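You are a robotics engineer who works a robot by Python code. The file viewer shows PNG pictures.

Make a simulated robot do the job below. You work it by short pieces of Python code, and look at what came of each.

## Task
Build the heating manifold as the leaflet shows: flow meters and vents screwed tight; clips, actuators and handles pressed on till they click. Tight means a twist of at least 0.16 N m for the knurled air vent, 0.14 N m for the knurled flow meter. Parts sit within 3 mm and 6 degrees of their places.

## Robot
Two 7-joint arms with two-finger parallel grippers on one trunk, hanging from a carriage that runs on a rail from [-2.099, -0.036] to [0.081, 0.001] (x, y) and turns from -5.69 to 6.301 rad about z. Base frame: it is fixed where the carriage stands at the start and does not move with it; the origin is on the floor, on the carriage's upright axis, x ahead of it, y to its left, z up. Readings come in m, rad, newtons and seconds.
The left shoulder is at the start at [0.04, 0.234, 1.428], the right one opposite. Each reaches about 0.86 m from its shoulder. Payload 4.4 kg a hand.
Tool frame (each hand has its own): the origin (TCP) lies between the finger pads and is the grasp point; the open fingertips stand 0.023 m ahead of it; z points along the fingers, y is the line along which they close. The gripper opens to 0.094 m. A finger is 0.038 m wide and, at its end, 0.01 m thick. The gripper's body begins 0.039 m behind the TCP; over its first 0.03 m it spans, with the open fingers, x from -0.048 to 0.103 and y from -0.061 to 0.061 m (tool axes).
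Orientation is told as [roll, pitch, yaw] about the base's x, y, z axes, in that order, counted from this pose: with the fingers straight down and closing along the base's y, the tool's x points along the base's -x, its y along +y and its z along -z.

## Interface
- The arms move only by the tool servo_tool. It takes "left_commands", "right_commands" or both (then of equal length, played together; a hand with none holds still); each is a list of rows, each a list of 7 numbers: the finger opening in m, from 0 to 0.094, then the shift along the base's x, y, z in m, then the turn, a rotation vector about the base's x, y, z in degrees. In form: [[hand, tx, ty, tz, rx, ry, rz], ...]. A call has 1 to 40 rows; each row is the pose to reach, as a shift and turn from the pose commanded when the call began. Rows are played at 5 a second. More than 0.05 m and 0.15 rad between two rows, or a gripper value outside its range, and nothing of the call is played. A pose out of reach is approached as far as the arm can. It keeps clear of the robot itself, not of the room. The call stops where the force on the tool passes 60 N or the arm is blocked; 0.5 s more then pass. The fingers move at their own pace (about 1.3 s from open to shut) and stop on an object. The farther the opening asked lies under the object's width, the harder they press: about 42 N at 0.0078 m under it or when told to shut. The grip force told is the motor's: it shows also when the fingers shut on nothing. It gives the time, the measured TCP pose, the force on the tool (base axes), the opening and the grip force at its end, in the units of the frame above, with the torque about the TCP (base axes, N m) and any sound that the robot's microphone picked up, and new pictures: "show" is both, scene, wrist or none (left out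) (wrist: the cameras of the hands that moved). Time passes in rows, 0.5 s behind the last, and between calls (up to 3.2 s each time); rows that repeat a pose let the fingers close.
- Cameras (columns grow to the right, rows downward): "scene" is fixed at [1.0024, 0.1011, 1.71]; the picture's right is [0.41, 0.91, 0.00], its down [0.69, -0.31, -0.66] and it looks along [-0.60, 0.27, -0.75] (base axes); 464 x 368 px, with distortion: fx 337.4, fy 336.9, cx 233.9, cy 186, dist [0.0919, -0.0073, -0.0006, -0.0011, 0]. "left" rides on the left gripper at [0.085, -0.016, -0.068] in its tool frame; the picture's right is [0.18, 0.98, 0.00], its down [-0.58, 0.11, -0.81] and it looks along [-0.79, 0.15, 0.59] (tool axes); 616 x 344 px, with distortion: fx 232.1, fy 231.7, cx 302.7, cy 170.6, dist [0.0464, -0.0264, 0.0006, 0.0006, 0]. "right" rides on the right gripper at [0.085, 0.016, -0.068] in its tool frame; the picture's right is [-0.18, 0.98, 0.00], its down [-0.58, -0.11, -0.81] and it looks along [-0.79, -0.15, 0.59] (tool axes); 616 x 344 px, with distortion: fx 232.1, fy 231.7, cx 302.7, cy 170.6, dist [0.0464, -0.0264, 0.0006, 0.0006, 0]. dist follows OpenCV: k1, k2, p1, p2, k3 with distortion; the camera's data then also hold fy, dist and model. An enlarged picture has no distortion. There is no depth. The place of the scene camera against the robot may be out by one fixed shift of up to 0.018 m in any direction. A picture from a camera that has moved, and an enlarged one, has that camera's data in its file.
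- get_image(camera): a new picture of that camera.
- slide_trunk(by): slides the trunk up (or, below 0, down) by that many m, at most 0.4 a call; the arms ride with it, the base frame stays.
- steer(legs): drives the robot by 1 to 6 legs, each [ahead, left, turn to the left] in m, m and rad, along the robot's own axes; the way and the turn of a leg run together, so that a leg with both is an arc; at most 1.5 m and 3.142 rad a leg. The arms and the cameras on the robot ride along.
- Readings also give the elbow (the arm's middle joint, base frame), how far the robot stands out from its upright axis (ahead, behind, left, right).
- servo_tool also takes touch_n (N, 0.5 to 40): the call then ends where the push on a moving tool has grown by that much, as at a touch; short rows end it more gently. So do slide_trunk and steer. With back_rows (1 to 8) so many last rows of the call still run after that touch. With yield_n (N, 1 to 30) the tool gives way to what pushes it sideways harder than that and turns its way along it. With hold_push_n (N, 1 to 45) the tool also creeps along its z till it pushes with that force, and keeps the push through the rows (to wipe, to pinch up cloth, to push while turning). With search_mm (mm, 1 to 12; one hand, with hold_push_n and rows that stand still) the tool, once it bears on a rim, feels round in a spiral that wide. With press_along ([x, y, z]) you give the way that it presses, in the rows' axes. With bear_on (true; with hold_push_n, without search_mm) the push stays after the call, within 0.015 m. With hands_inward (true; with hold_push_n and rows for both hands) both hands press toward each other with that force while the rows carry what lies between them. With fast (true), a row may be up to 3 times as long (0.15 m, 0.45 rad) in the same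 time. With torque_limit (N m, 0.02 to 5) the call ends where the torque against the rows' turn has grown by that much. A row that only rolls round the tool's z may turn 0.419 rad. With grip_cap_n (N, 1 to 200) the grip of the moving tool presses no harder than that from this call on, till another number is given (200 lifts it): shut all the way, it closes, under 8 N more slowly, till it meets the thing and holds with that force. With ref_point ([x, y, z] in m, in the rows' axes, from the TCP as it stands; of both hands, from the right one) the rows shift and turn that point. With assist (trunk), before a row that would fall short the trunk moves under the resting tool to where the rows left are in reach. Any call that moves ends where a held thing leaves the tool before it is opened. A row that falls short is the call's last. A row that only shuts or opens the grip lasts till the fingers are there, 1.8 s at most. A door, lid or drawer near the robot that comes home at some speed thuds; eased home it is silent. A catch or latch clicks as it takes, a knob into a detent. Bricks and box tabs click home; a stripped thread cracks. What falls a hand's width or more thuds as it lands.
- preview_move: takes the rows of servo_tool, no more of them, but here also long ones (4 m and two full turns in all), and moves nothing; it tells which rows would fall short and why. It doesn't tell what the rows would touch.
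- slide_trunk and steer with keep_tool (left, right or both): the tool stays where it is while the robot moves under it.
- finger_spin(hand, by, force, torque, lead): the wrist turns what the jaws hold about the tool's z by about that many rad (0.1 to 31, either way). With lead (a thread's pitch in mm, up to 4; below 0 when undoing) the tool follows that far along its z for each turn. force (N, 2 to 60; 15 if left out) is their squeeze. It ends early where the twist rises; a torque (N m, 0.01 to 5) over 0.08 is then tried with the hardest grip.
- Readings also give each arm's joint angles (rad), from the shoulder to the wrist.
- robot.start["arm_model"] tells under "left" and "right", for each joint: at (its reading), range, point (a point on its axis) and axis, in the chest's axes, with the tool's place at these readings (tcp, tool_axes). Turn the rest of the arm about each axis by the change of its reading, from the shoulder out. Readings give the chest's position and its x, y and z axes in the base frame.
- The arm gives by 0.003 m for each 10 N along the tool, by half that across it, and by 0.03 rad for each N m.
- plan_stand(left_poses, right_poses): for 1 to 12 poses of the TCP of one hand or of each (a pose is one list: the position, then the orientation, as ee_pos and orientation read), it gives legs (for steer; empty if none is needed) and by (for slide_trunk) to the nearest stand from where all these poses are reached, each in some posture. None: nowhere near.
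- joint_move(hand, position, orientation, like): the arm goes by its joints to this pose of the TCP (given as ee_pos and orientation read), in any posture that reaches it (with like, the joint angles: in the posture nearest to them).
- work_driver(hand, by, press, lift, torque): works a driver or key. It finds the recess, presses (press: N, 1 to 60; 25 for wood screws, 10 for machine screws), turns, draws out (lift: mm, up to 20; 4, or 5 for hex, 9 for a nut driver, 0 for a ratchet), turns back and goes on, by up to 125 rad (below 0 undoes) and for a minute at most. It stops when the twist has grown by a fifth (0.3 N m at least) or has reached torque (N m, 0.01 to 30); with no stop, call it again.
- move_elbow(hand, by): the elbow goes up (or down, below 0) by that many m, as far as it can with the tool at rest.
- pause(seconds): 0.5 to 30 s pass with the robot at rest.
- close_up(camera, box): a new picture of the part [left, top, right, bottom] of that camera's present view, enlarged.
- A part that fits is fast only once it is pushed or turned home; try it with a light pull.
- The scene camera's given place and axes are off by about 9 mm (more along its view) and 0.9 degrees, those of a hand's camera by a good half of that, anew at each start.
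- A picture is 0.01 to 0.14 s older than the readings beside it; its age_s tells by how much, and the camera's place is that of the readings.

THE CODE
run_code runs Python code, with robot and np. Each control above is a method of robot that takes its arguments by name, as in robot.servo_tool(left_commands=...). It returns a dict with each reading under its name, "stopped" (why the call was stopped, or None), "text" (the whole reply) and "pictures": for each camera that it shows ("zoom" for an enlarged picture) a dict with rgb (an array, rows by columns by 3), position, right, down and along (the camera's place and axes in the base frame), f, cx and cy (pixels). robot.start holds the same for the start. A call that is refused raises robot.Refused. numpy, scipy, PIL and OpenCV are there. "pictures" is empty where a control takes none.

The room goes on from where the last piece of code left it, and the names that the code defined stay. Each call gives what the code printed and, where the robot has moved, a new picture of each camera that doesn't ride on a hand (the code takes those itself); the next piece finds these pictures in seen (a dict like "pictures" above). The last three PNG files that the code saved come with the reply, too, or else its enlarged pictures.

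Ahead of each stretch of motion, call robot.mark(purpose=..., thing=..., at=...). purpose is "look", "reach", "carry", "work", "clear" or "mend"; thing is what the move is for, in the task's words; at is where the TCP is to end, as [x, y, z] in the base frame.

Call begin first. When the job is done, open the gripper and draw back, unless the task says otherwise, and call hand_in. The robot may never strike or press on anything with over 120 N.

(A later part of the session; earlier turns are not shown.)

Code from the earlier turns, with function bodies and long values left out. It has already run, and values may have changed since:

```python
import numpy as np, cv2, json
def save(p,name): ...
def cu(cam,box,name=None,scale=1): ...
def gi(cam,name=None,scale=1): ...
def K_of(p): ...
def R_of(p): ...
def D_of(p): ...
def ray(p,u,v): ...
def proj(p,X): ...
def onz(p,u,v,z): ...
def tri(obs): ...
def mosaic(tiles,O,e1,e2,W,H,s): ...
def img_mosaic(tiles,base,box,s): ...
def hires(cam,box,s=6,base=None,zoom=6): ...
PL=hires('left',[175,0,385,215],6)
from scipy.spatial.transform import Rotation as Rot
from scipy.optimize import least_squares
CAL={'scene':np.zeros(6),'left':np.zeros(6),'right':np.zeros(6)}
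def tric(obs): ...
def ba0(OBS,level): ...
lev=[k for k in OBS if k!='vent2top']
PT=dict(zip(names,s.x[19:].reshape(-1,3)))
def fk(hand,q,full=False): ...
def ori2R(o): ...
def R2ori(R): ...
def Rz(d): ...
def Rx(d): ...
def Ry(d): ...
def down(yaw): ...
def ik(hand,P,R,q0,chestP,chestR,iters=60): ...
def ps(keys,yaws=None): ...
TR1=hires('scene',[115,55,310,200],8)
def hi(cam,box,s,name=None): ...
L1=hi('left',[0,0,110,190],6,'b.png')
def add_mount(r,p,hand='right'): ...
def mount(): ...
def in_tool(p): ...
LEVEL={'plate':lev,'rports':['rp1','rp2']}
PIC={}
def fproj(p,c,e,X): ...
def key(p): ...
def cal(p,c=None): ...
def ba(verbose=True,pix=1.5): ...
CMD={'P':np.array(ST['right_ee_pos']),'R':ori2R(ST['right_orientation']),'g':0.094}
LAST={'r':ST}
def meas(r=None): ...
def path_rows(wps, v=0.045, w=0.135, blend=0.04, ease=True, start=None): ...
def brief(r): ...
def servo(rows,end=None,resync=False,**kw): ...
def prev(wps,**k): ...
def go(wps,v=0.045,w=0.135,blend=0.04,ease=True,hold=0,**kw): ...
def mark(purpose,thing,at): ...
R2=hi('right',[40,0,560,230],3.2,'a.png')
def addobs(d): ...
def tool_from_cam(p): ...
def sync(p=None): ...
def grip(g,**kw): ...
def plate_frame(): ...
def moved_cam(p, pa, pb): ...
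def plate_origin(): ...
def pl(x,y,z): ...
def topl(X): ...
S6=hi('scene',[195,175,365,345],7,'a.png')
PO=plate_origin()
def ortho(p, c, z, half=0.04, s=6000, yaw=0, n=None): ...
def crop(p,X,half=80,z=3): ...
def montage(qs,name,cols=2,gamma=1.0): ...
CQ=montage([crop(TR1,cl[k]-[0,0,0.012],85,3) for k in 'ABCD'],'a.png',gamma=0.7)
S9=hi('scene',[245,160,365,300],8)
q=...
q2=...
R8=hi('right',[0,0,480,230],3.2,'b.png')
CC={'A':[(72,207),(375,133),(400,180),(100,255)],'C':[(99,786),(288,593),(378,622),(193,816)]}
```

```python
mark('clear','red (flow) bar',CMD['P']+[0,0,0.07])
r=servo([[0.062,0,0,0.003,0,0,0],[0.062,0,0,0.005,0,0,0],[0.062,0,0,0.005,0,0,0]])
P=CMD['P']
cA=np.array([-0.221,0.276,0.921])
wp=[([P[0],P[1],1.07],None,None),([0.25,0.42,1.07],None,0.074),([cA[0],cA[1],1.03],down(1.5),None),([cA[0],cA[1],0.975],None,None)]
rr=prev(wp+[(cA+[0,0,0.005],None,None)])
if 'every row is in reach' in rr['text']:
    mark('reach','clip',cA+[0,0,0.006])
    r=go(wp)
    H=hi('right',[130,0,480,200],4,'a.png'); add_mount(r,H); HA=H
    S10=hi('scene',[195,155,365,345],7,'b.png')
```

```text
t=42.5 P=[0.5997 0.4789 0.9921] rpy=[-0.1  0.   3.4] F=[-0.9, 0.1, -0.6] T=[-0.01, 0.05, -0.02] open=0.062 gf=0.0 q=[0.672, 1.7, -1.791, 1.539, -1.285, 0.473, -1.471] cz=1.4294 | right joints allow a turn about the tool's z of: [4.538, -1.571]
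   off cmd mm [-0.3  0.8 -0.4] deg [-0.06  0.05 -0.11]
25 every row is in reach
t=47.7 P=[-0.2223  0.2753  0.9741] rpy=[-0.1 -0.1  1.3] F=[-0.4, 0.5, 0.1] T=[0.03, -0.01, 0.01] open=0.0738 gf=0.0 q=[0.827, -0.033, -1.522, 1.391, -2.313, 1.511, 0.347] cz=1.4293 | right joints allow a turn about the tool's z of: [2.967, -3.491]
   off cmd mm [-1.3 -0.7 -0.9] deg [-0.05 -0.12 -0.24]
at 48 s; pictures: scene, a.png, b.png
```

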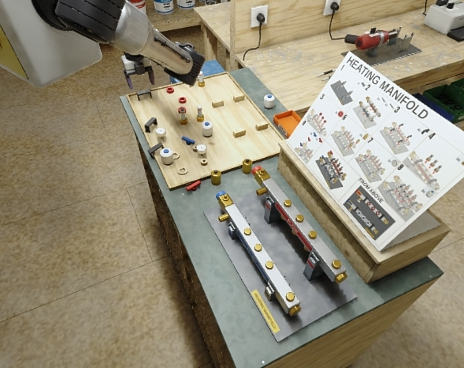

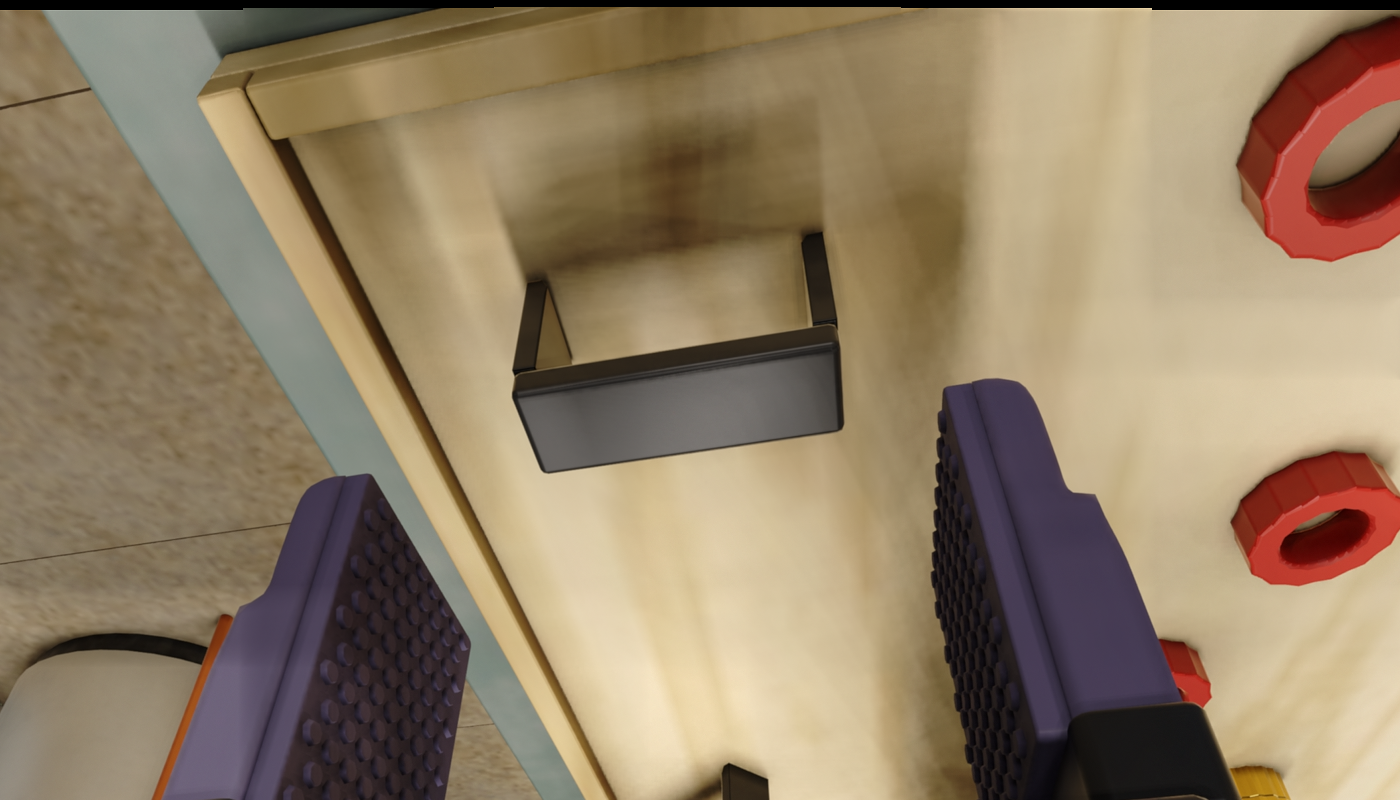

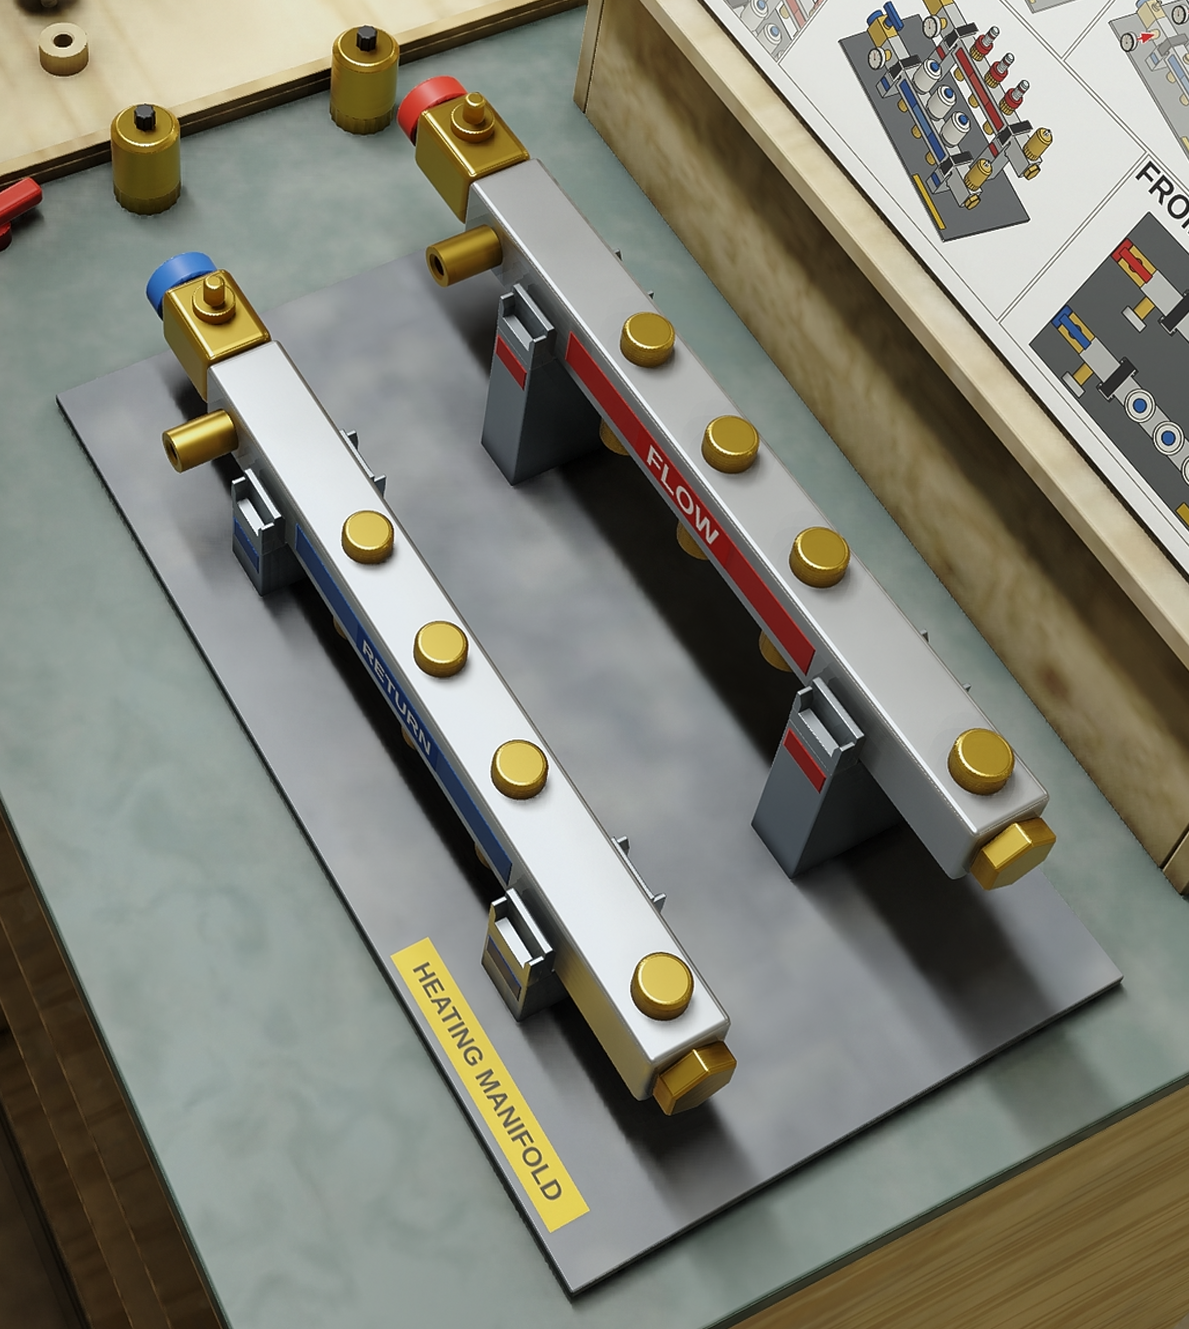

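```python
addobs({'cA1':[(CQ[0],72,207),(HA,513,395)],'cA2':[(CQ[0],375,133),(HA,838,341)],'cA3':[(CQ[0],400,180),(HA,844,430)],'cA4':[(CQ[0],100,255),(HA,543,473)],'ring2':[(TR1,542,357),(HA,1325,537)],'trayc2':[(TR1,101,326),(HA,199,97)]})
LEVEL['cA']=['cA1','cA2','cA3','cA4']; LEVEL['rings']=['ring1','ring2']
s=ba(); PY=plate_frame(); PO=plate_origin(); print(PY,PO)
X=np.array([PT['cA%d'%i] for i in (1,2,3,4)]); d=X[1]+X[2]-X[0]-X[3]; yA=np.degrees(np.arctan2(d[1],d[0]))-90; cA=X.mean(0)
print(cA,yA,np.linalg.norm(d)/2,np.linalg.norm(X[2]+X[3]-X[0]-X[1])/2,PT['ring2'])
def tool_cal(p):
    # tool pose from a hand picture, with that picture's own fitted pose error taken out
    e=PIC.get(key(p),np.zeros(6)); q=cal(p,e); return tool_from_cam(q)
def sync(p=None):
    P,R=meas()
    if p is not None:
        P2,R2_=tool_cal(p); w=0.65 if key(p) in PIC else 0.5
        P=(1-w)*P+w*P2; R=Rot.from_matrix([R,R2_]).mean().as_matrix()
    CMD['P'],CMD['R']=P,R; return P,R
Pg,Rg=sync(HA); print(Pg)
r=go([(cA+[0,0,0.03],down(yA),None),(cA+[0,0,0.0065],None,None)],v=0.025)
r=grip(0.0)
H=hi('right',[200,60,400,220],5,'a.png'); add_mount(r,H); HA2=H
```

```text
scene [14.9 -0.1 -6. ] [-0.06  0.35 -0.41] sd [1.9 2.1 2. ] [0.1 0.1 0.1]
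left [2.7 0.1 4.4] [-0.37  0.25 -0.21] sd [1.4 1.4 1.5] [0.14 0.13 0.12]
right [ 0.6 -1.  -9.7] [0.04 0.46 0.05] sd [0.3 0.7 1. ] [0.12 0.1  0.06]
cost 48.1 rms px 0.74 sym [[18.3, 47.6, 22.9], [-18.6, 47.7, 23.1]]
pic max 1.85
3.445372232485171 [0.62945488 0.35956843 0.88741083]
[-0.21922445  0.2759749   0.92184454] 1.3307154376489052 0.05253655882334768 0.016528803827527194 [-0.14508738  0.41077364  0.89998252]
[-0.22209548  0.27526771  0.97500073]
t=48.8 P=[-0.2178  0.277   0.9286] rpy=[-0.1 -0.1  1.3] F=[0.2, 0.7, -0.2] T=[-0.01, -0.01, 0.01] open=0.0738 gf=0.1 q=[0.782, -0.045, -1.559, 1.278, -2.344, 1.408, 0.302] cz=1.4293 | right joints allow a turn about the tool's z of: [2.967, -3.491]
   off cmd mm [1.4 1.  0.3] deg [-0.05 -0.12 -0.07]
t=50.0 P=[-0.2176  0.277   0.9285] rpy=[0.2 0.1 1.3] F=[-0.6, 1.3, -0.4] T=[0.0, 0.02, 0.0] open=0.0529 gf=41.8 q=[0.782, -0.042, -1.56, 1.283, -2.351, 1.403, 0.305] cz=1.4293 | right_mean force: [-0.16, -0.26, -0.11] / right joints allow a turn about the tool's z of: [2.967, -3.491]
   off cmd mm [1.6 1.  0.2] deg [ 0.23  0.12 -0.01]
at 50 s; pictures: scene, a.png
```

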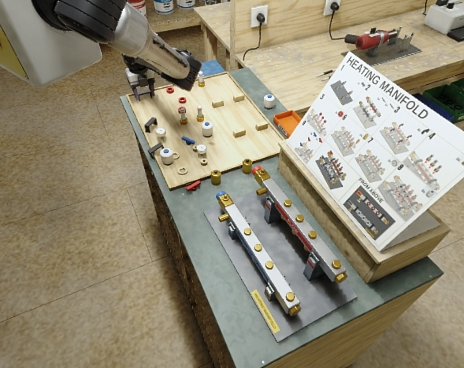

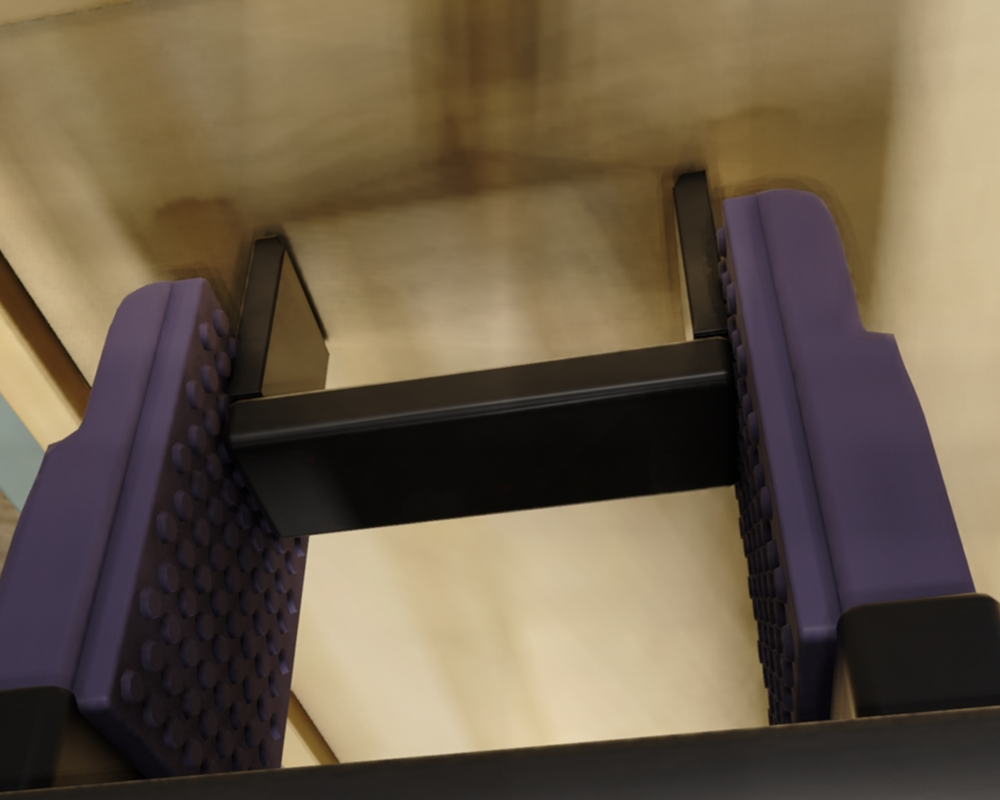

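```python
def toolcam(p): return cal(in_tool(p),CAL['right'])
def sympair(p,a,b,hw):
    g=toolcam(p); out=[]
    for uv,y in ((a,-hw),(b,hw)):
        d=ray(g,*uv); out.append(g['position']+d*(y-g['position'][1])/d[1])
    def f(x): return np.r_[proj(g,[x[0],-hw+x[2],x[1]])[0]-a,proj(g,[x[0],hw+x[2],x[1]])[0]-b]
    s=least_squares(f,[out[0][0],out[0][2],0.],x_scale=1e-3)
    return (s.x*1000).round(1),s.fun.round(1)
for a,b in (((255,238),(705,170)),((228,440),(730,378)),((278,537),(737,485))): print(sympair(HA2,a,b,0.0265))
def rel(X): return pl(*X)
P=CMD['P']
t=pl(-0.100+0.0012,0.12,0.149)
wp=[([P[0],P[1],1.03],None,0.0),([0.2,0.42,1.085],down(PY),None),([t[0],t[1],1.085],None,None),(t,None,None)]
rr=prev(wp)
if 'every row is in reach' in rr['text']:
    mark('carry','clip',pl(-0.1,0.12,0.127))
    r=go(wp)
    H=hi('right',[40,0,440,220],4,'a.png'); add_mount(r,H); HA3=H
```

```text
(array([11.1, 38.3,  0.1]), array([ 0.2,  1. , -0.1, -0.9]))
(array([ 7.3,  9.7, -0.5]), array([ 0.2,  1.7, -0.2, -1.6]))
(array([-8.4,  8.4, -0.4]), array([ 0.1,  0.9, -0.1, -0.8]))
22 every row is in reach
t=54.8 P=[0.5258 0.4753 1.0366] rpy=[-0.1 -0.1  3.6] F=[-0.3, 0.0, 0.6] T=[-0.02, 0.0, -0.01] open=0.0529 gf=41.7 q=[0.611, 1.784, -1.59, 1.826, -1.637, 0.595, -1.047] cz=1.4286 | right joints allow a turn about the tool's z of: [4.014, -1.92]
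   off cmd mm [2.2 1.9 0.2] deg [-0.11 -0.12  0.16]
at 55 s; pictures: scene, a.png
```

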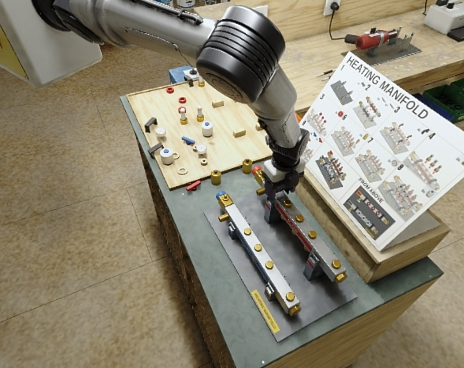

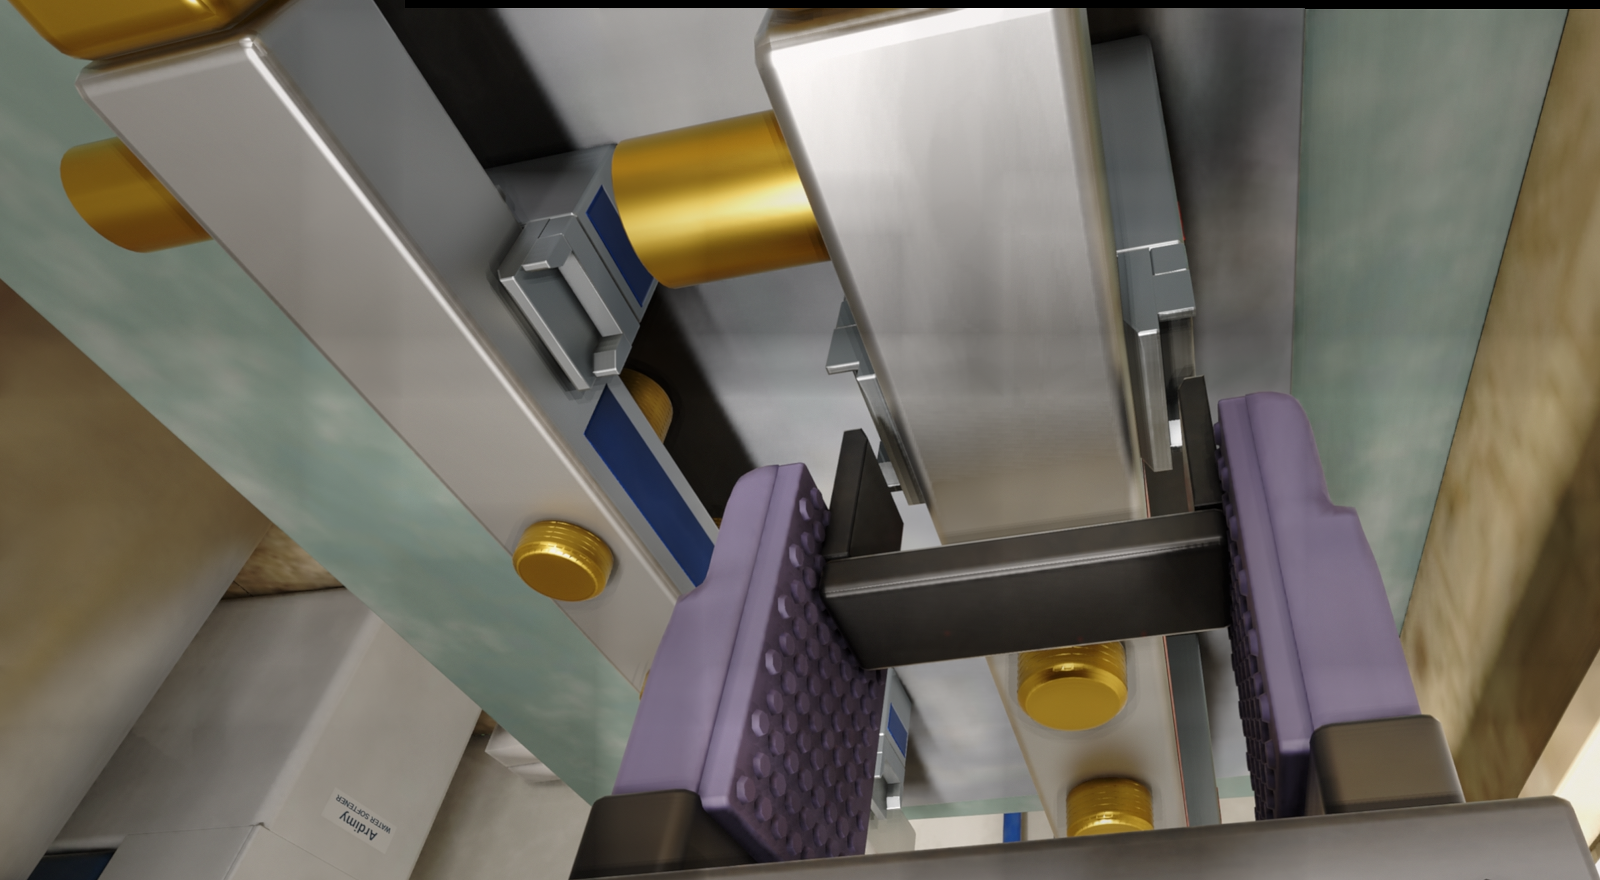

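```python
addobs({'Bp1':[(HA3,559,574)],'Rp1':[(HA3,1072,702),(S10,649,334)],'R1c':[(HA3,1150,35),(PL,877,748)],'R1sc':[(HA3,1179,240),(PL,887,956)],'R1rc':[(HA3,1194,311),(PL,893,1012)],'B1c':[(HA3,614,145),(PL,473,707)],'B1sc':[(HA3,577,213),(PL,458,781)]})
LEVEL['plate']=lev+['R2c','B2c','R1c','B1c']
s=ba(); PY=plate_frame(); PO=plate_origin(); print(PY,PO)
for k in ['Bp1','Rp1','R1a','R1c','R1sc','R1rc','B1a','B1c','B1sc']: print(k,(topl(PT[k])*1000).round(1))
Pt,Rt=tool_cal(HA3); print('tool',(topl(Pt)*1000).round(1),(topl(meas()[0])*1000).round(1),np.degrees(R2ori(Rt)).round(2))
c=cal(HA3)
def onplane(c,u,v,ax,val):
    d=Rz(-PY)@ray(c,u,v); o=topl(c['position']); return ((o+d*(val-o[ax])/d[ax])*1000).round(1)
print('ribs',onplane(c,826,368,0,-0.1125),onplane(c,1194,311,0,-0.1125))
print('walls',onplane(c,866,375,0,-0.1125),onplane(c,1150,331,0,-0.1125))
zc=topl(Pt)[2]
for dz in (0.0065,0.0075):
    print('clip top',[onplane(c,*uv,2,zc-dz).tolist() for uv in ((824,596),(1226,541),(864,669),(1231,626))])
    print('clip feet',[onplane(c,*uv,2,zc-dz-0.032).tolist() for uv in ((843,431),(1205,376))])
```

```text
scene [14.4 -0.5 -6.5] [-0.07  0.37 -0.44] sd [1.9 2.  2. ] [0.1  0.1  0.09]
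left [ 3.2 -0.   3.8] [-0.37  0.24 -0.23] sd [1.3 1.3 1.4] [0.14 0.13 0.12]
right [ 0.5 -0.7 -9.7] [0.06 0.49 0.04] sd [0.3 0.7 1. ] [0.12 0.1  0.05]
cost 49.6 rms px 0.72 sym [[18.3, 47.6, 22.9], [-18.6, 47.7, 23.1]]
pic max 1.78
3.4503112317911504 [0.62930045 0.359868   0.8872312 ]
Bp1 [-53.8   0.2  73.5]
Rp1 [-54.2 119.8 125.2]
R1a [-1.122e+02  9.200e+01 -1.000e-01]
R1c [-1.118e+02  1.474e+02 -1.000e-01]
R1sc [-111.3  146.6   79.6]
R1rc [-110.2  147.3   97.4]
B1a [-1.128e+02 -2.730e+01  1.000e-01]
B1c [-1.118e+02  2.690e+01 -1.000e-01]
B1sc [-111.3   26.8   29.5]
tool [-96.9 121.  148.1] [-96.4 121.5 149.4] [-0.15 -0.06  3.59]
ribs [-112.5   92.   100.4] [-112.5  147.1  101. ]
walls [-112.5   98.7  103.8] [-112.5  140.6  104.1]
clip top [[-106.6, 95.5, 141.6], [-107.4, 146.8, 141.6], [-90.8, 95.3, 141.6], [-91.1, 147.1, 141.6]]
clip feet [[-107.6, 94.1, 109.6], [-107.7, 147.6, 109.6]]
clip top [[-105.6, 94.9, 140.6], [-106.4, 146.9, 140.6], [-89.5, 94.8, 140.6], [-89.8, 147.2, 140.6]]
clip feet [[-106.9, 93.7, 108.6], [-106.9, 147.6, 108.6]]
at 55 s; pictures: none, as the robot has not moved
```

```python
def nudge(dx,dy,dz): return CMD['P']+Rz(PY)@[dx,dy,dz]
Pg,Rg=sync(HA3)
mark('work','clip',pl(-0.1,0.12,0.127))
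r=go([(nudge(-0.0011,-0.0014,-0.003),Rz(-0.1)@down(np.degrees(R2ori(Rg))[2]),0.0),(nudge(-0.0011,-0.0014,-0.028),None,0.0)],v=0.004,blend=0.002,touch_n=8)
print(topl(meas()[0])*1000)
H=hi('right',[220,40,380,180],5,'a.png')
```

```text
t=57.1 P=[0.5241 0.4741 1.0166] rpy=[0.2 0.1 3.5] F=[1.7, 1.7, 0.4] T=[0.02, -0.03, 0.02] open=0.0529 gf=41.2 q=[0.592, 1.745, -1.607, 1.798, -1.662, 0.553, -1.021] cz=1.4285 | right joints allow a turn about the tool's z of: [4.014, -1.92] / heard: snap / stopped in row 9 (right hand): the force on the tool changed by as much as was asked; the commanded pose now lies on the row's line, as far along as the tool got
   off cmd mm [0. 0. 0.] deg [0. 0. 0.]
[-98.13494628 120.35620924 129.36879614]
at 57 s; pictures: scene, a.png
```

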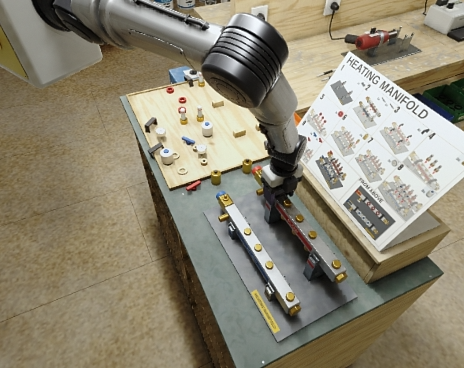

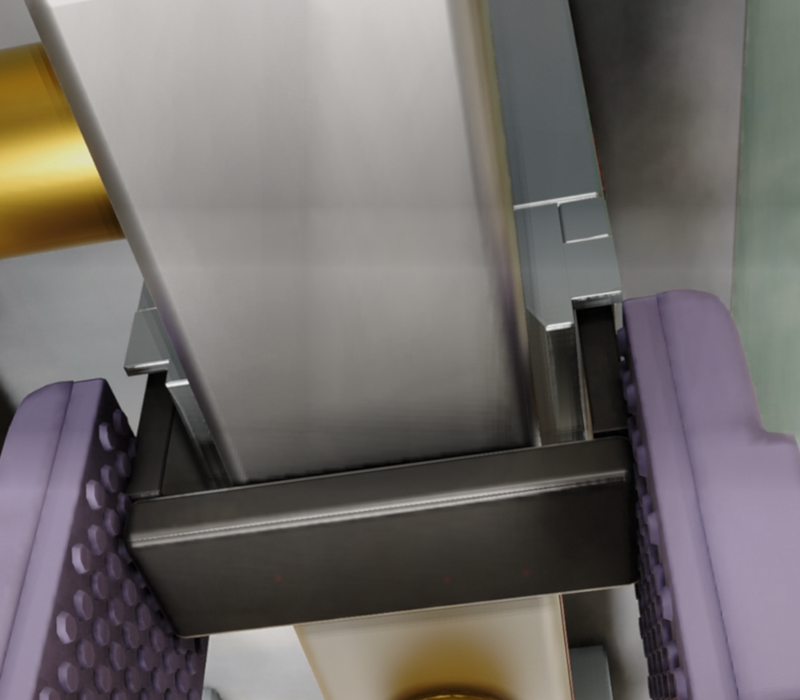

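```python
def pull(d=0.002,dirv=(0,0,1)):
    v=np.array(dirv,float)*d
    return servo([[0,*(v*0.6),0,0,0],[0,*v,0,0,0],[0,*v,0,0,0]])
r=pull(0.0025)
print(topl(meas()[0])*1000)
```

```text
t=57.8 P=[0.5241 0.474  1.0166] rpy=[0.2 0.1 3.5] F=[1.9, 3.3, -6.0] T=[0.07, -0.04, 0.03] open=0.0529 gf=41.3 q=[0.59, 1.745, -1.607, 1.798, -1.663, 0.553, -1.023] cz=1.4285 | right joints allow a turn about the tool's z of: [4.014, -1.92]
   off cmd mm [ 0.  -0.1 -2.5] deg [0. 0. 0.]
[-98.14096457 120.25639051 129.36879614]
at 58 s; pictures: scene
```

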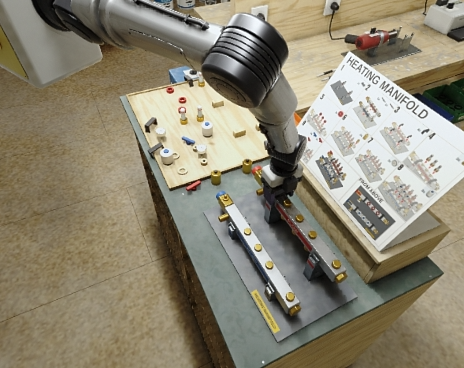

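```python
def release(g,dz=-0.002,n=3,thing='part'):
    mark('clear',thing,CMD['P']+[0,0,0.06])
    return servo([[g,0,0,dz,0,0,0]]*n)
r=release(0.074,thing='clip')
P=CMD['P']
cB=np.array([-0.262,0.478,0.9158]); RB=Rz(5.7)@Ry(-9)@down(90)
zB=RB[:,2]
wp=[([P[0],P[1],1.07],None,None),([0.2,0.47,1.07],down(35),None),(cB-zB*0.11+[0.03,0,0],RB,None),(cB-zB*0.055,None,None)]
rr=prev(wp+[(cB-zB*0.0065,None,None)])
if 'every row is in reach' in rr['text']:
    mark('reach','clip',cB-zB*0.0065)
    r=go(wp)
    H=hi('right',[130,0,480,200],4,'a.png'); add_mount(r,H); HB=H
```

```text
t=58.5 P=[0.5239 0.4721 1.0169] rpy=[0.2 0.1 3.5] F=[-0.7, -0.6, -0.3] T=[0.02, 0.0, 0.05] open=0.0742 gf=0.1 q=[0.59, 1.747, -1.607, 1.801, -1.667, 0.552, -1.018] cz=1.4287 | right_mean force: [-0.15, -0.03, 0.21] / right joints allow a turn about the tool's z of: [4.014, -1.92]
   off cmd mm [-0.2 -2.  -0.2] deg [0. 0. 0.]
23 right hand would fall short: row 21, 22, 23 (row 21: joint 2 at its end (1 is at the shoulder); short by 0.006 m and 0.0 rad; the last pose is in reach with the trunk moved by -0.05 m; with assist the robot looks for a place from which the rows are in reach)
at 59 s; pictures: scene
```

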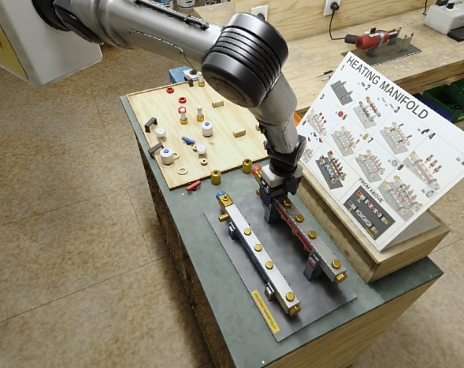

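```python
CMD['P'],CMD['R']=meas()
hov=cB-zB*0.055
wp=[([P[0],P[1],1.07],None,None),([0.2,0.47,1.08],down(35),None),(hov+[0.03,0,0.08],RB,None),(hov+[0,0,0.06],None,None)]
rr=prev(wp)
if 'every row is in reach' in rr['text']:
    mark('reach','clip',cB-zB*0.0065)
    r=go(wp)
    r=robot.slide_trunk(by=-0.06); LAST['r']=r; brief(r); sync()
    H=hi('right',[130,0,480,200],4,'a.png'); add_mount(r,H); HB=H
```

```text
21 every row is in reach
t=63.2 P=[-0.2708  0.4788  1.0299] rpy=[-9.2  0.  96. ] F=[0.1, -0.4, 0.8] T=[0.01, 0.01, 0.0] open=0.0742 gf=0.0 q=[1.147, -0.213, -1.515, 0.613, -1.983, 1.471, -1.868] cz=1.4286 | right joints allow a turn about the tool's z of: [5.061, -1.047]
   off cmd mm [-0.2  1.7 -0.2] deg [ 0.02 -0.17  0.27]
t=64.5 P=[-0.2718  0.4782  0.9703] rpy=[-9.1 -0.1 95.9] F=[0.9, -0.4, 0.2] T=[0.0, 0.01, 0.03] open=0.0742 gf=0.2 q=[1.138, -0.216, -1.496, 0.6, -2.005, 1.47, -1.874] cz=1.3716 |
at 64 s; pictures: scene, a.png
```

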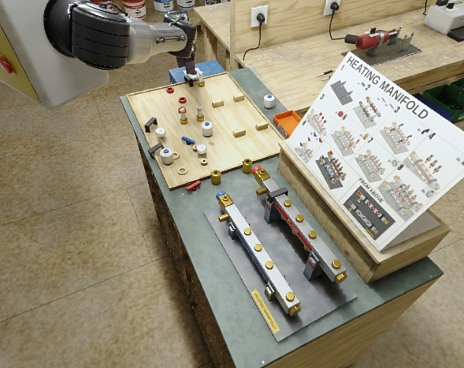

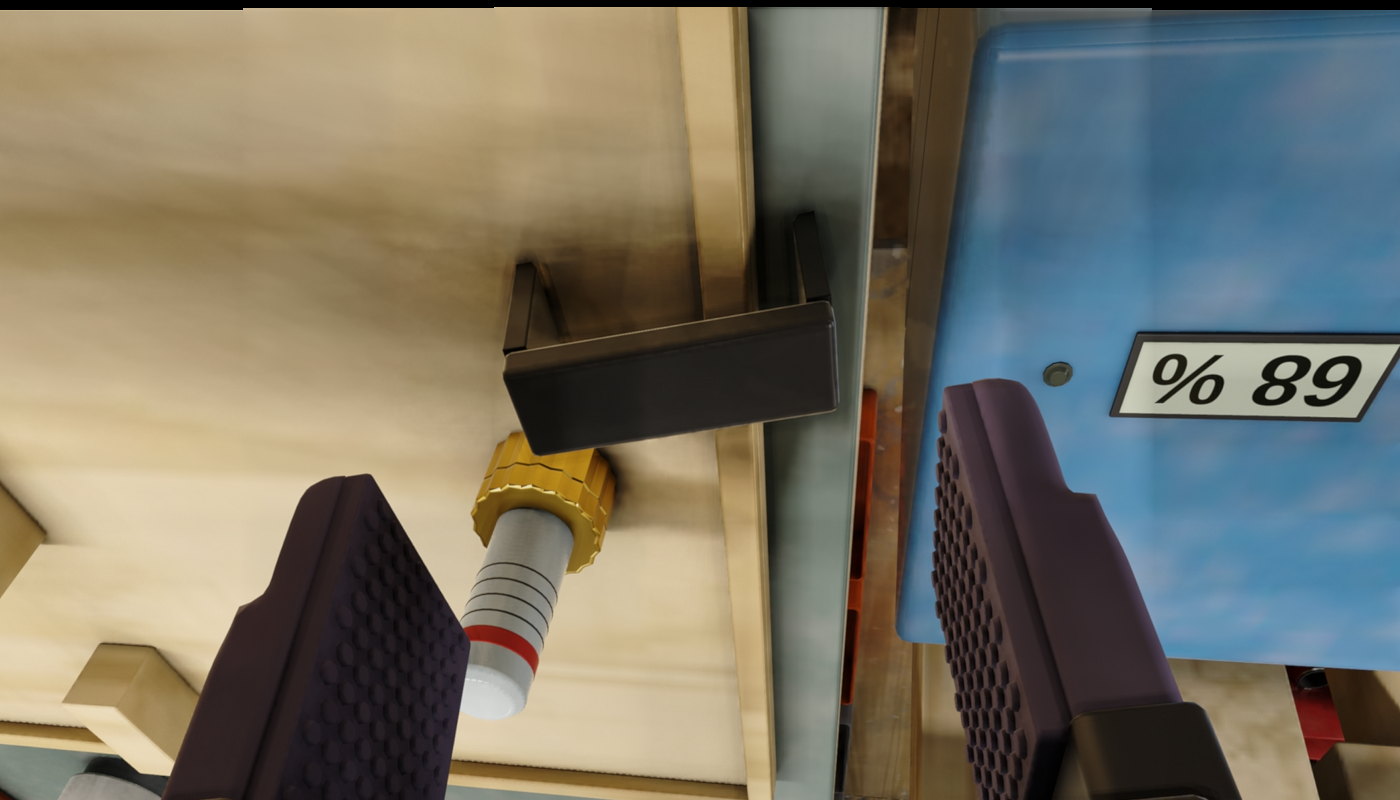

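```python
addobs({'cB1':[(CQ[1],770,254),(HB,503,375)],'cB2':[(CQ[1],655,165),(HB,834,319)],'cB3':[(CQ[1],737,142),(HB,839,409)],'cB4':[(CQ[1],854,233),(HB,536,456)],'fm1':[(HB,490,698)]})
s=ba(False); PY=plate_frame(); PO=plate_origin()
def clip_pose(nm):
    X=np.array([PT[nm+'%d'%i] for i in (1,2,3,4)]); d=X[1]+X[2]-X[0]-X[3]; L=np.linalg.norm(d)/2; y=d/2/L
    x=np.cross(y,[0,0,-1.]); x/=np.linalg.norm(x); R=np.stack([x,y,np.cross(x,y)],1)
    print(X.round(4).tolist(),L,np.degrees(R2ori(R)).round(1)); return X.mean(0),R
cB,RB=clip_pose('cB')
Pg,Rg=sync(HB); print(cB,Pg)
r=go([(cB-RB[:,2]*0.03,RB,None),(cB-RB[:,2]*0.0065,None,None)],v=0.025)
r=grip(0.0)
H=hi('right',[200,60,400,220],5,'a.png'); add_mount(r,H); HB2=H
```

```text
[[-0.2342, 0.4722, 0.9228], [-0.2855, 0.4673, 0.9133], [-0.2871, 0.4837, 0.9134], [-0.2359, 0.4888, 0.9223]] 0.05228407159432301 [-10.1   0.   95.6]
[-0.26066593  0.47798643  0.91794262] [-0.26992463  0.47846937  0.97084061]
t=65.5 P=[-0.2624  0.4783  0.9239] rpy=[-10.2   0.1  95.3] F=[-0.2, -0.7, -0.7] T=[0.01, -0.05, 0.07] open=0.0742 gf=0.0 q=[1.087, -0.318, -1.527, 0.347, -1.997, 1.374, -1.986] cz=1.3682 | right joints allow a turn about the tool's z of: [5.061, -1.047]
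   off cmd mm [-0.6  0.4 -0.4] deg [-0.11 -0.1  -0.32]
t=66.9 P=[-0.2641  0.4772  0.9243] rpy=[-10.1   0.1  95.4] F=[0.9, 0.9, 0.2] T=[0.0, 0.01, -0.01] open=0.0532 gf=41.6 q=[1.087, -0.311, -1.529, 0.361, -1.998, 1.375, -1.979] cz=1.3682 | right_mean force: [0.05, -0.1, 0.15] / right joints allow a turn about the tool's z of: [5.061, -1.047]
   off cmd mm [-2.3 -0.7 -0. ] deg [-0.05 -0.04 -0.21]
at 67 s; pictures: scene, a.png
```

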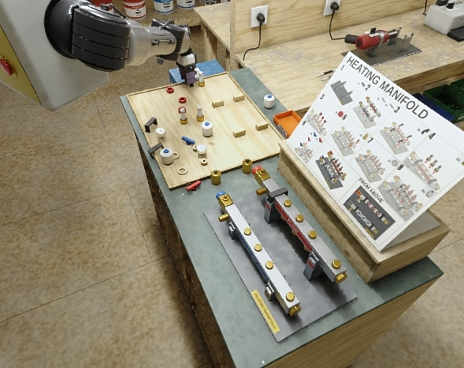

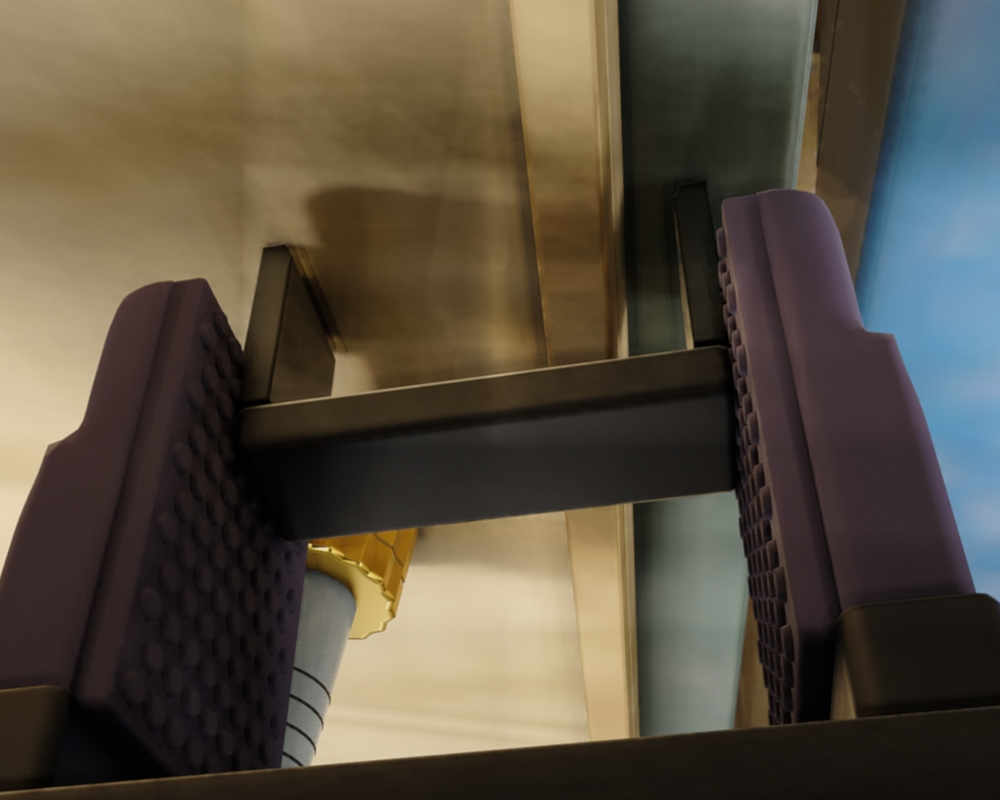

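```python
def clip_in_hand(p,uvs):
    g=toolcam(p)
    M=np.array([[0.0083,-0.0260,0.032],[0.0083,0.0260,0.032],[0.0083,-0.0265,0.0005],[0.0083,0.0265,0.0005],[-0.0083,-0.0265,0.0005],[-0.0083,0.0265,0.0005]])
    def f(x): return (proj(g,M@Ry(x[3]*1000).T+x[:3])-np.array(uvs)).ravel()
    s=least_squares(f,[0,0,0.007,0],x_scale=1e-3); print('in hand',(s.x*1000).round(2),s.fun.round(0)); return s.x
hA=clip_in_hand(HA2,[(255,238),(705,170),(228,440),(730,378),(278,537),(737,485)])
hB=clip_in_hand(HB2,[(263,246),(707,181),(238,446),(731,388),(287,541),(737,490)])
sync(HB2); P=CMD['P']
t=pl(0.100+0.0012+(hB[0]-hA[0]),0.12,0.149)
wp=[(P-RB[:,2]*0.03,None,0.0),([P[0]+0.005,P[1]-0.005,1.04],None,None),([0.2,0.44,1.085],down(30),None),([t[0],t[1],1.085],down(PY),None),(t,None,None)]
rr=prev(wp)
if 'every row is in reach' in rr['text']:
    mark('carry','clip',pl(0.1,0.12,0.129))
    r=go(wp)
    H=hi('right',[40,0,440,220],4,'a.png'); add_mount(r,H); HB3=H
```

```text
in hand [ 0.83 -0.46  7.35  2.47] [ 5.  1. -7.  1. -5.  5.  6.  0. -1. -3.  2. -5.]
in hand [-1.46 -0.33  8.38  2.77] [ 5.  2. -8.  1. -5.  6.  5. -1. -1. -3.  2. -5.]
27 every row is in reach
t=72.7 P=[0.7206 0.4851 1.0351] rpy=[ 0.1 -0.1  3.4] F=[-0.7, -0.1, -0.1] T=[-0.01, 0.03, -0.01] open=0.0532 gf=42.0 q=[0.918, 1.881, -1.859, 1.304, -0.998, 0.787, -1.97] cz=1.3693 | right joints allow a turn about the tool's z of: [6.109, -1.047]
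   off cmd mm [ 0.1 -0.7 -1.2] deg [ 0.12 -0.11 -0.02]
at 73 s; pictures: scene, a.png
```

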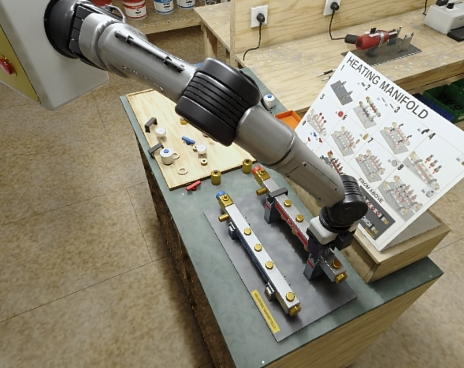

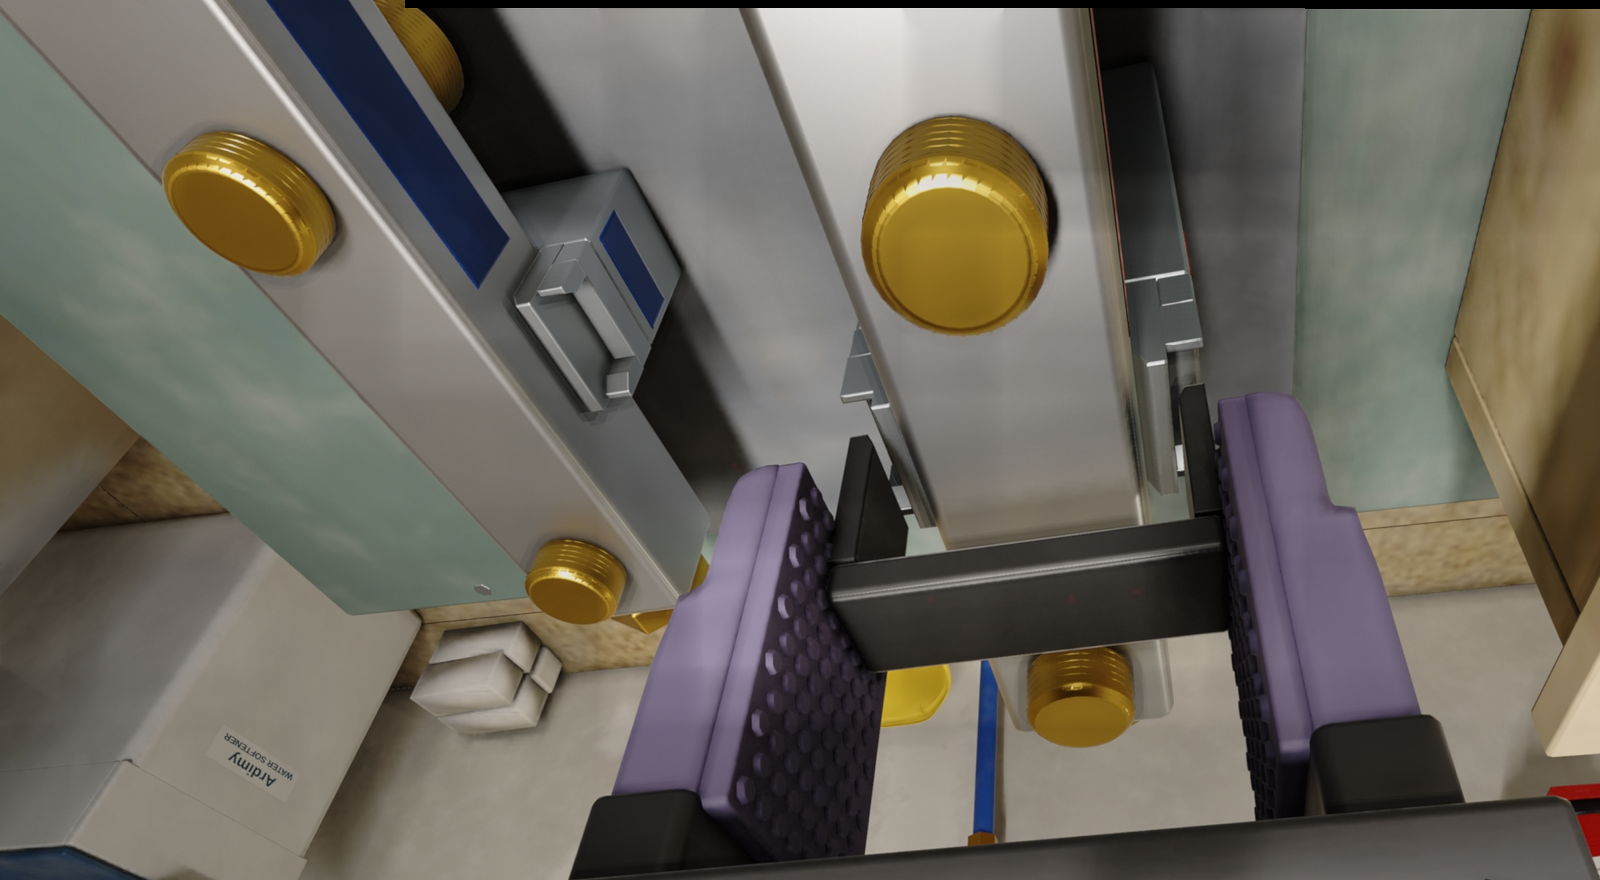

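```python
addobs({'R2c':[(HB3,1150,62)],'R2sc':[(HB3,1185,270)],'B2c':[(HB3,626,167)],'B2sc':[(HB3,588,239)],'Bp3':[(HB3,241,219)],'Bp4':[(HB3,572,595),(S6,663,842)],'Rp3':[(HB3,956,259),(S10,821,550)],'Rp4':[(HB3,1080,721),(S10,982,755)]})
LEVEL['Bp']=['Bp1','Bp2','Bp3','Bp4']; LEVEL['Rp']=['Rp1','Rp3','Rp4']
s=ba(); PY=plate_frame(); PO=plate_origin(); print(PY,PO)
for k in ['Bp1','Bp2','Bp3','Bp4','Rp1','Rp3','Rp4','R2c','R2sc','B2c','B2sc']: print(k,(topl(PT[k])*1000).round(1))
def clip_check(H,h,ribs,xf,zr):
    Pt,Rt=tool_cal(H); c=cal(H)
    print('tool',(topl(Pt)*1000).round(1),(topl(meas()[0])*1000).round(1),np.degrees(R2ori(Rt)).round(2))
    a=onplane(c,*ribs[0],2,zr); b=onplane(c,*ribs[1],2,zr); print('ribs',a,b)
    X=topl(Pt+Rt@[h[0],0,0.02])*1000; print('clip',X.round(1))
    return (a+b)[:2]/2+[12.5,0]-X[:2]
print(clip_check(HA3,hA,((826,368),(1194,311)),-0.1125,0.1005))
e=clip_check(HB3,hB,((841,399),(1201,343)),0.0875,0.1005); print(e)
```

```text
scene [15.4  0.1 -6.7] [-0.06  0.33 -0.39] sd [1.8 1.9 1.8] [0.09 0.09 0.09]
left [3.4 0.1 4.5] [-0.35  0.22 -0.24] sd [1.2 1.3 1.4] [0.14 0.12 0.11]
right [ 0.9 -1.1 -9.8] [0.05 0.47 0.04] sd [0.3 0.7 0.9] [0.11 0.09 0.05]
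cost 59.4 rms px 0.72 sym [[18.4, 47.5, 22.9], [-18.5, 47.6, 23.2]]
  big P4 scene 1123 838 [ 0.6 -4.3]
pic max 1.96
3.4358041278949987 [0.62951083 0.3597625  0.88681166]
Bp1 [-53.6   0.3  73.9]
Bp2 [ 1.2  0.3 73.9]
Bp3 [55.7  0.6 73.7]
Bp4 [145.6   0.4  74. ]
Rp1 [-54.  120.  125.5]
Rp3 [ 55.2 120.2 125.6]
Rp4 [144.7 119.6 125.6]
R2c [8.750e+01 1.471e+02 1.000e-01]
R2sc [ 87.3 146.7  81.2]
B2c [87.  27.4 -0.1]
B2sc [87.4 27.2 30.7]
tool [-96.8 121.3 148.6] [ 98.4 119.7 148.3] [-0.16 -0.07  3.59]
ribs [-112.3   92.1  100.5] [-111.9  147.3  100.5]
clip [-97.6 121.2 128.6]
[-1.9679275  -1.50087395]
tool [ 98.  120.1 147.3] [ 98.4 119.7 148.3] [0.16 0.01 3.41]
ribs [ 87.1  92.  100.5] [ 87.5 147.2 100.5]
clip [ 99.5 120.2 127.3]
[ 0.34553437 -0.59087958]
at 73 s; pictures: none, as the robot has not moved
```

```python
def press_clip(H,e,at):
    Pg,Rg=sync(H)
    mark('work','clip',at)
    r=go([(nudge(e[0],e[1],-0.003),down(PY),0.0),(nudge(e[0],e[1],-0.026),None,0.0)],v=0.004,blend=0.002,touch_n=10)
    print(topl(meas()[0])*1000)
    if 'snap' in r['text'] or 'click' in r['text']:
        r=pull(0.0025); print(topl(meas()[0])*1000)
    return r
r=press_clip(HB3,[0.0006,-0.0005],pl(0.1,0.12,0.129))
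H=hi('right',[220,40,380,180],4,'a.png')
```

```text
t=74.8 P=[0.7214 0.4845 1.0181] rpy=[ 0.1 -0.1  3.4] F=[2.4, -0.3, -0.2] T=[-0.06, 0.04, -0.01] open=0.0532 gf=42.2 q=[0.925, 1.847, -1.908, 1.274, -0.96, 0.756, -1.997] cz=1.3692 | right joints allow a turn about the tool's z of: [6.109, -1.047] / heard: snap / stopped in row 8 (right hand): the force on the tool changed by as much as was asked; the commanded pose now lies on the row's line, as far along as the tool got
   off cmd mm [0. 0. 0.] deg [0. 0. 0.]
[ 99.19954077 119.00636474 131.28833863]
t=75.4 P=[0.7214 0.4845 1.0181] rpy=[ 0.1 -0.1  3.4] F=[4.8, 1.6, -6.3] T=[0.02, -0.02, -0.01] open=0.0532 gf=42.3 q=[0.925, 1.847, -1.908, 1.272, -0.96, 0.756, -1.997] cz=1.3691 | right joints allow a turn about the tool's z of: [6.109, -1.047]
   off cmd mm [ 0.   0.  -2.5] deg [0. 0. 0.]
[ 99.19954077 119.00636474 131.28833863]
at 75 s; pictures: scene, a.png
```

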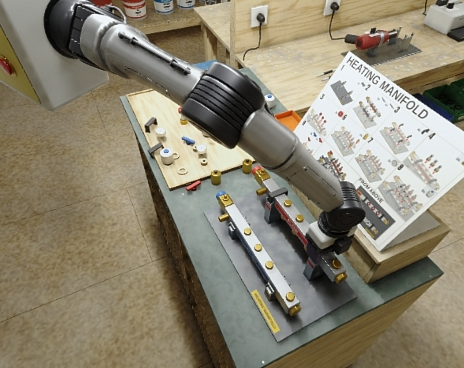

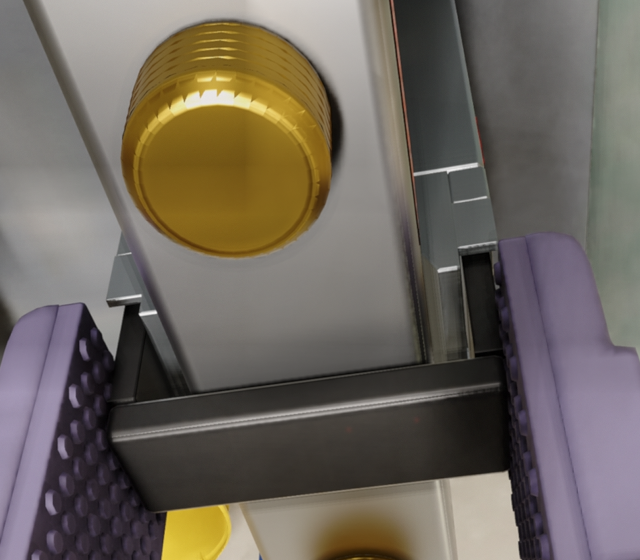

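```python
ZC=np.mean([PT['cA%d'%i][2] for i in (1,2,3,4)]); print(ZC)
X=np.array([onz(cal(CQ[2]),*uv,ZC) for uv in CC['C']]); d=X[1]+X[2]-X[0]-X[3]; yC=np.degrees(np.arctan2(d[1],d[0]))-90; cC=X.mean(0); print(cC,yC)
P=CMD['P']
wp=[([P[0],P[1],1.075],None,0.074),([0.25,0.42,1.07],down(20),None),([cC[0],cC[1]+0.01,1.02],down(yC),None),([cC[0],cC[1],0.975],None,None)]
rr=prev(wp+[(cC+[0,0,0.0065],None,None)])
if 'every row is in reach' in rr['text']:
    r=release(0.074,thing='clip')
    mark('reach','clip',cC+[0,0,0.0065])
    r=go(wp)
    H=hi('right',[100,0,520,220],3.5,'a.png'); add_mount(r,H); HC=H
```

```text
0.9219444406748076
[-0.02638681  0.25059364  0.92194444] 41.864146690780245
23 every row is in reach
t=76.3 P=[0.7205 0.4856 1.0184] rpy=[-0.1 -0.1  3.5] F=[-0.3, -0.3, 0.6] T=[0.01, 0.02, -0.01] open=0.0742 gf=0.1 q=[0.923, 1.845, -1.906, 1.276, -0.962, 0.756, -1.995] cz=1.3693 | right_mean force: [0.75, -0.6, -0.42] / right joints allow a turn about the tool's z of: [6.109, -1.047]
   off cmd mm [-0.9  1.1 -0.2] deg [-0.12  0.05  0.06]
t=81.1 P=[-0.0287  0.2527  0.9758] rpy=[ 0.1  0.1 41.7] F=[0.7, 0.2, -0.4] T=[0.01, -0.02, 0.02] open=0.0742 gf=0.1 q=[0.778, 0.421, -1.573, 2.175, -2.356, 1.698, -0.087] cz=1.3708 | right joints allow a turn about the tool's z of: [3.491, -3.665]
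   off cmd mm [-2.3  2.1  0.8] deg [ 0.05  0.12 -0.21]
at 81 s; pictures: scene, a.png
```

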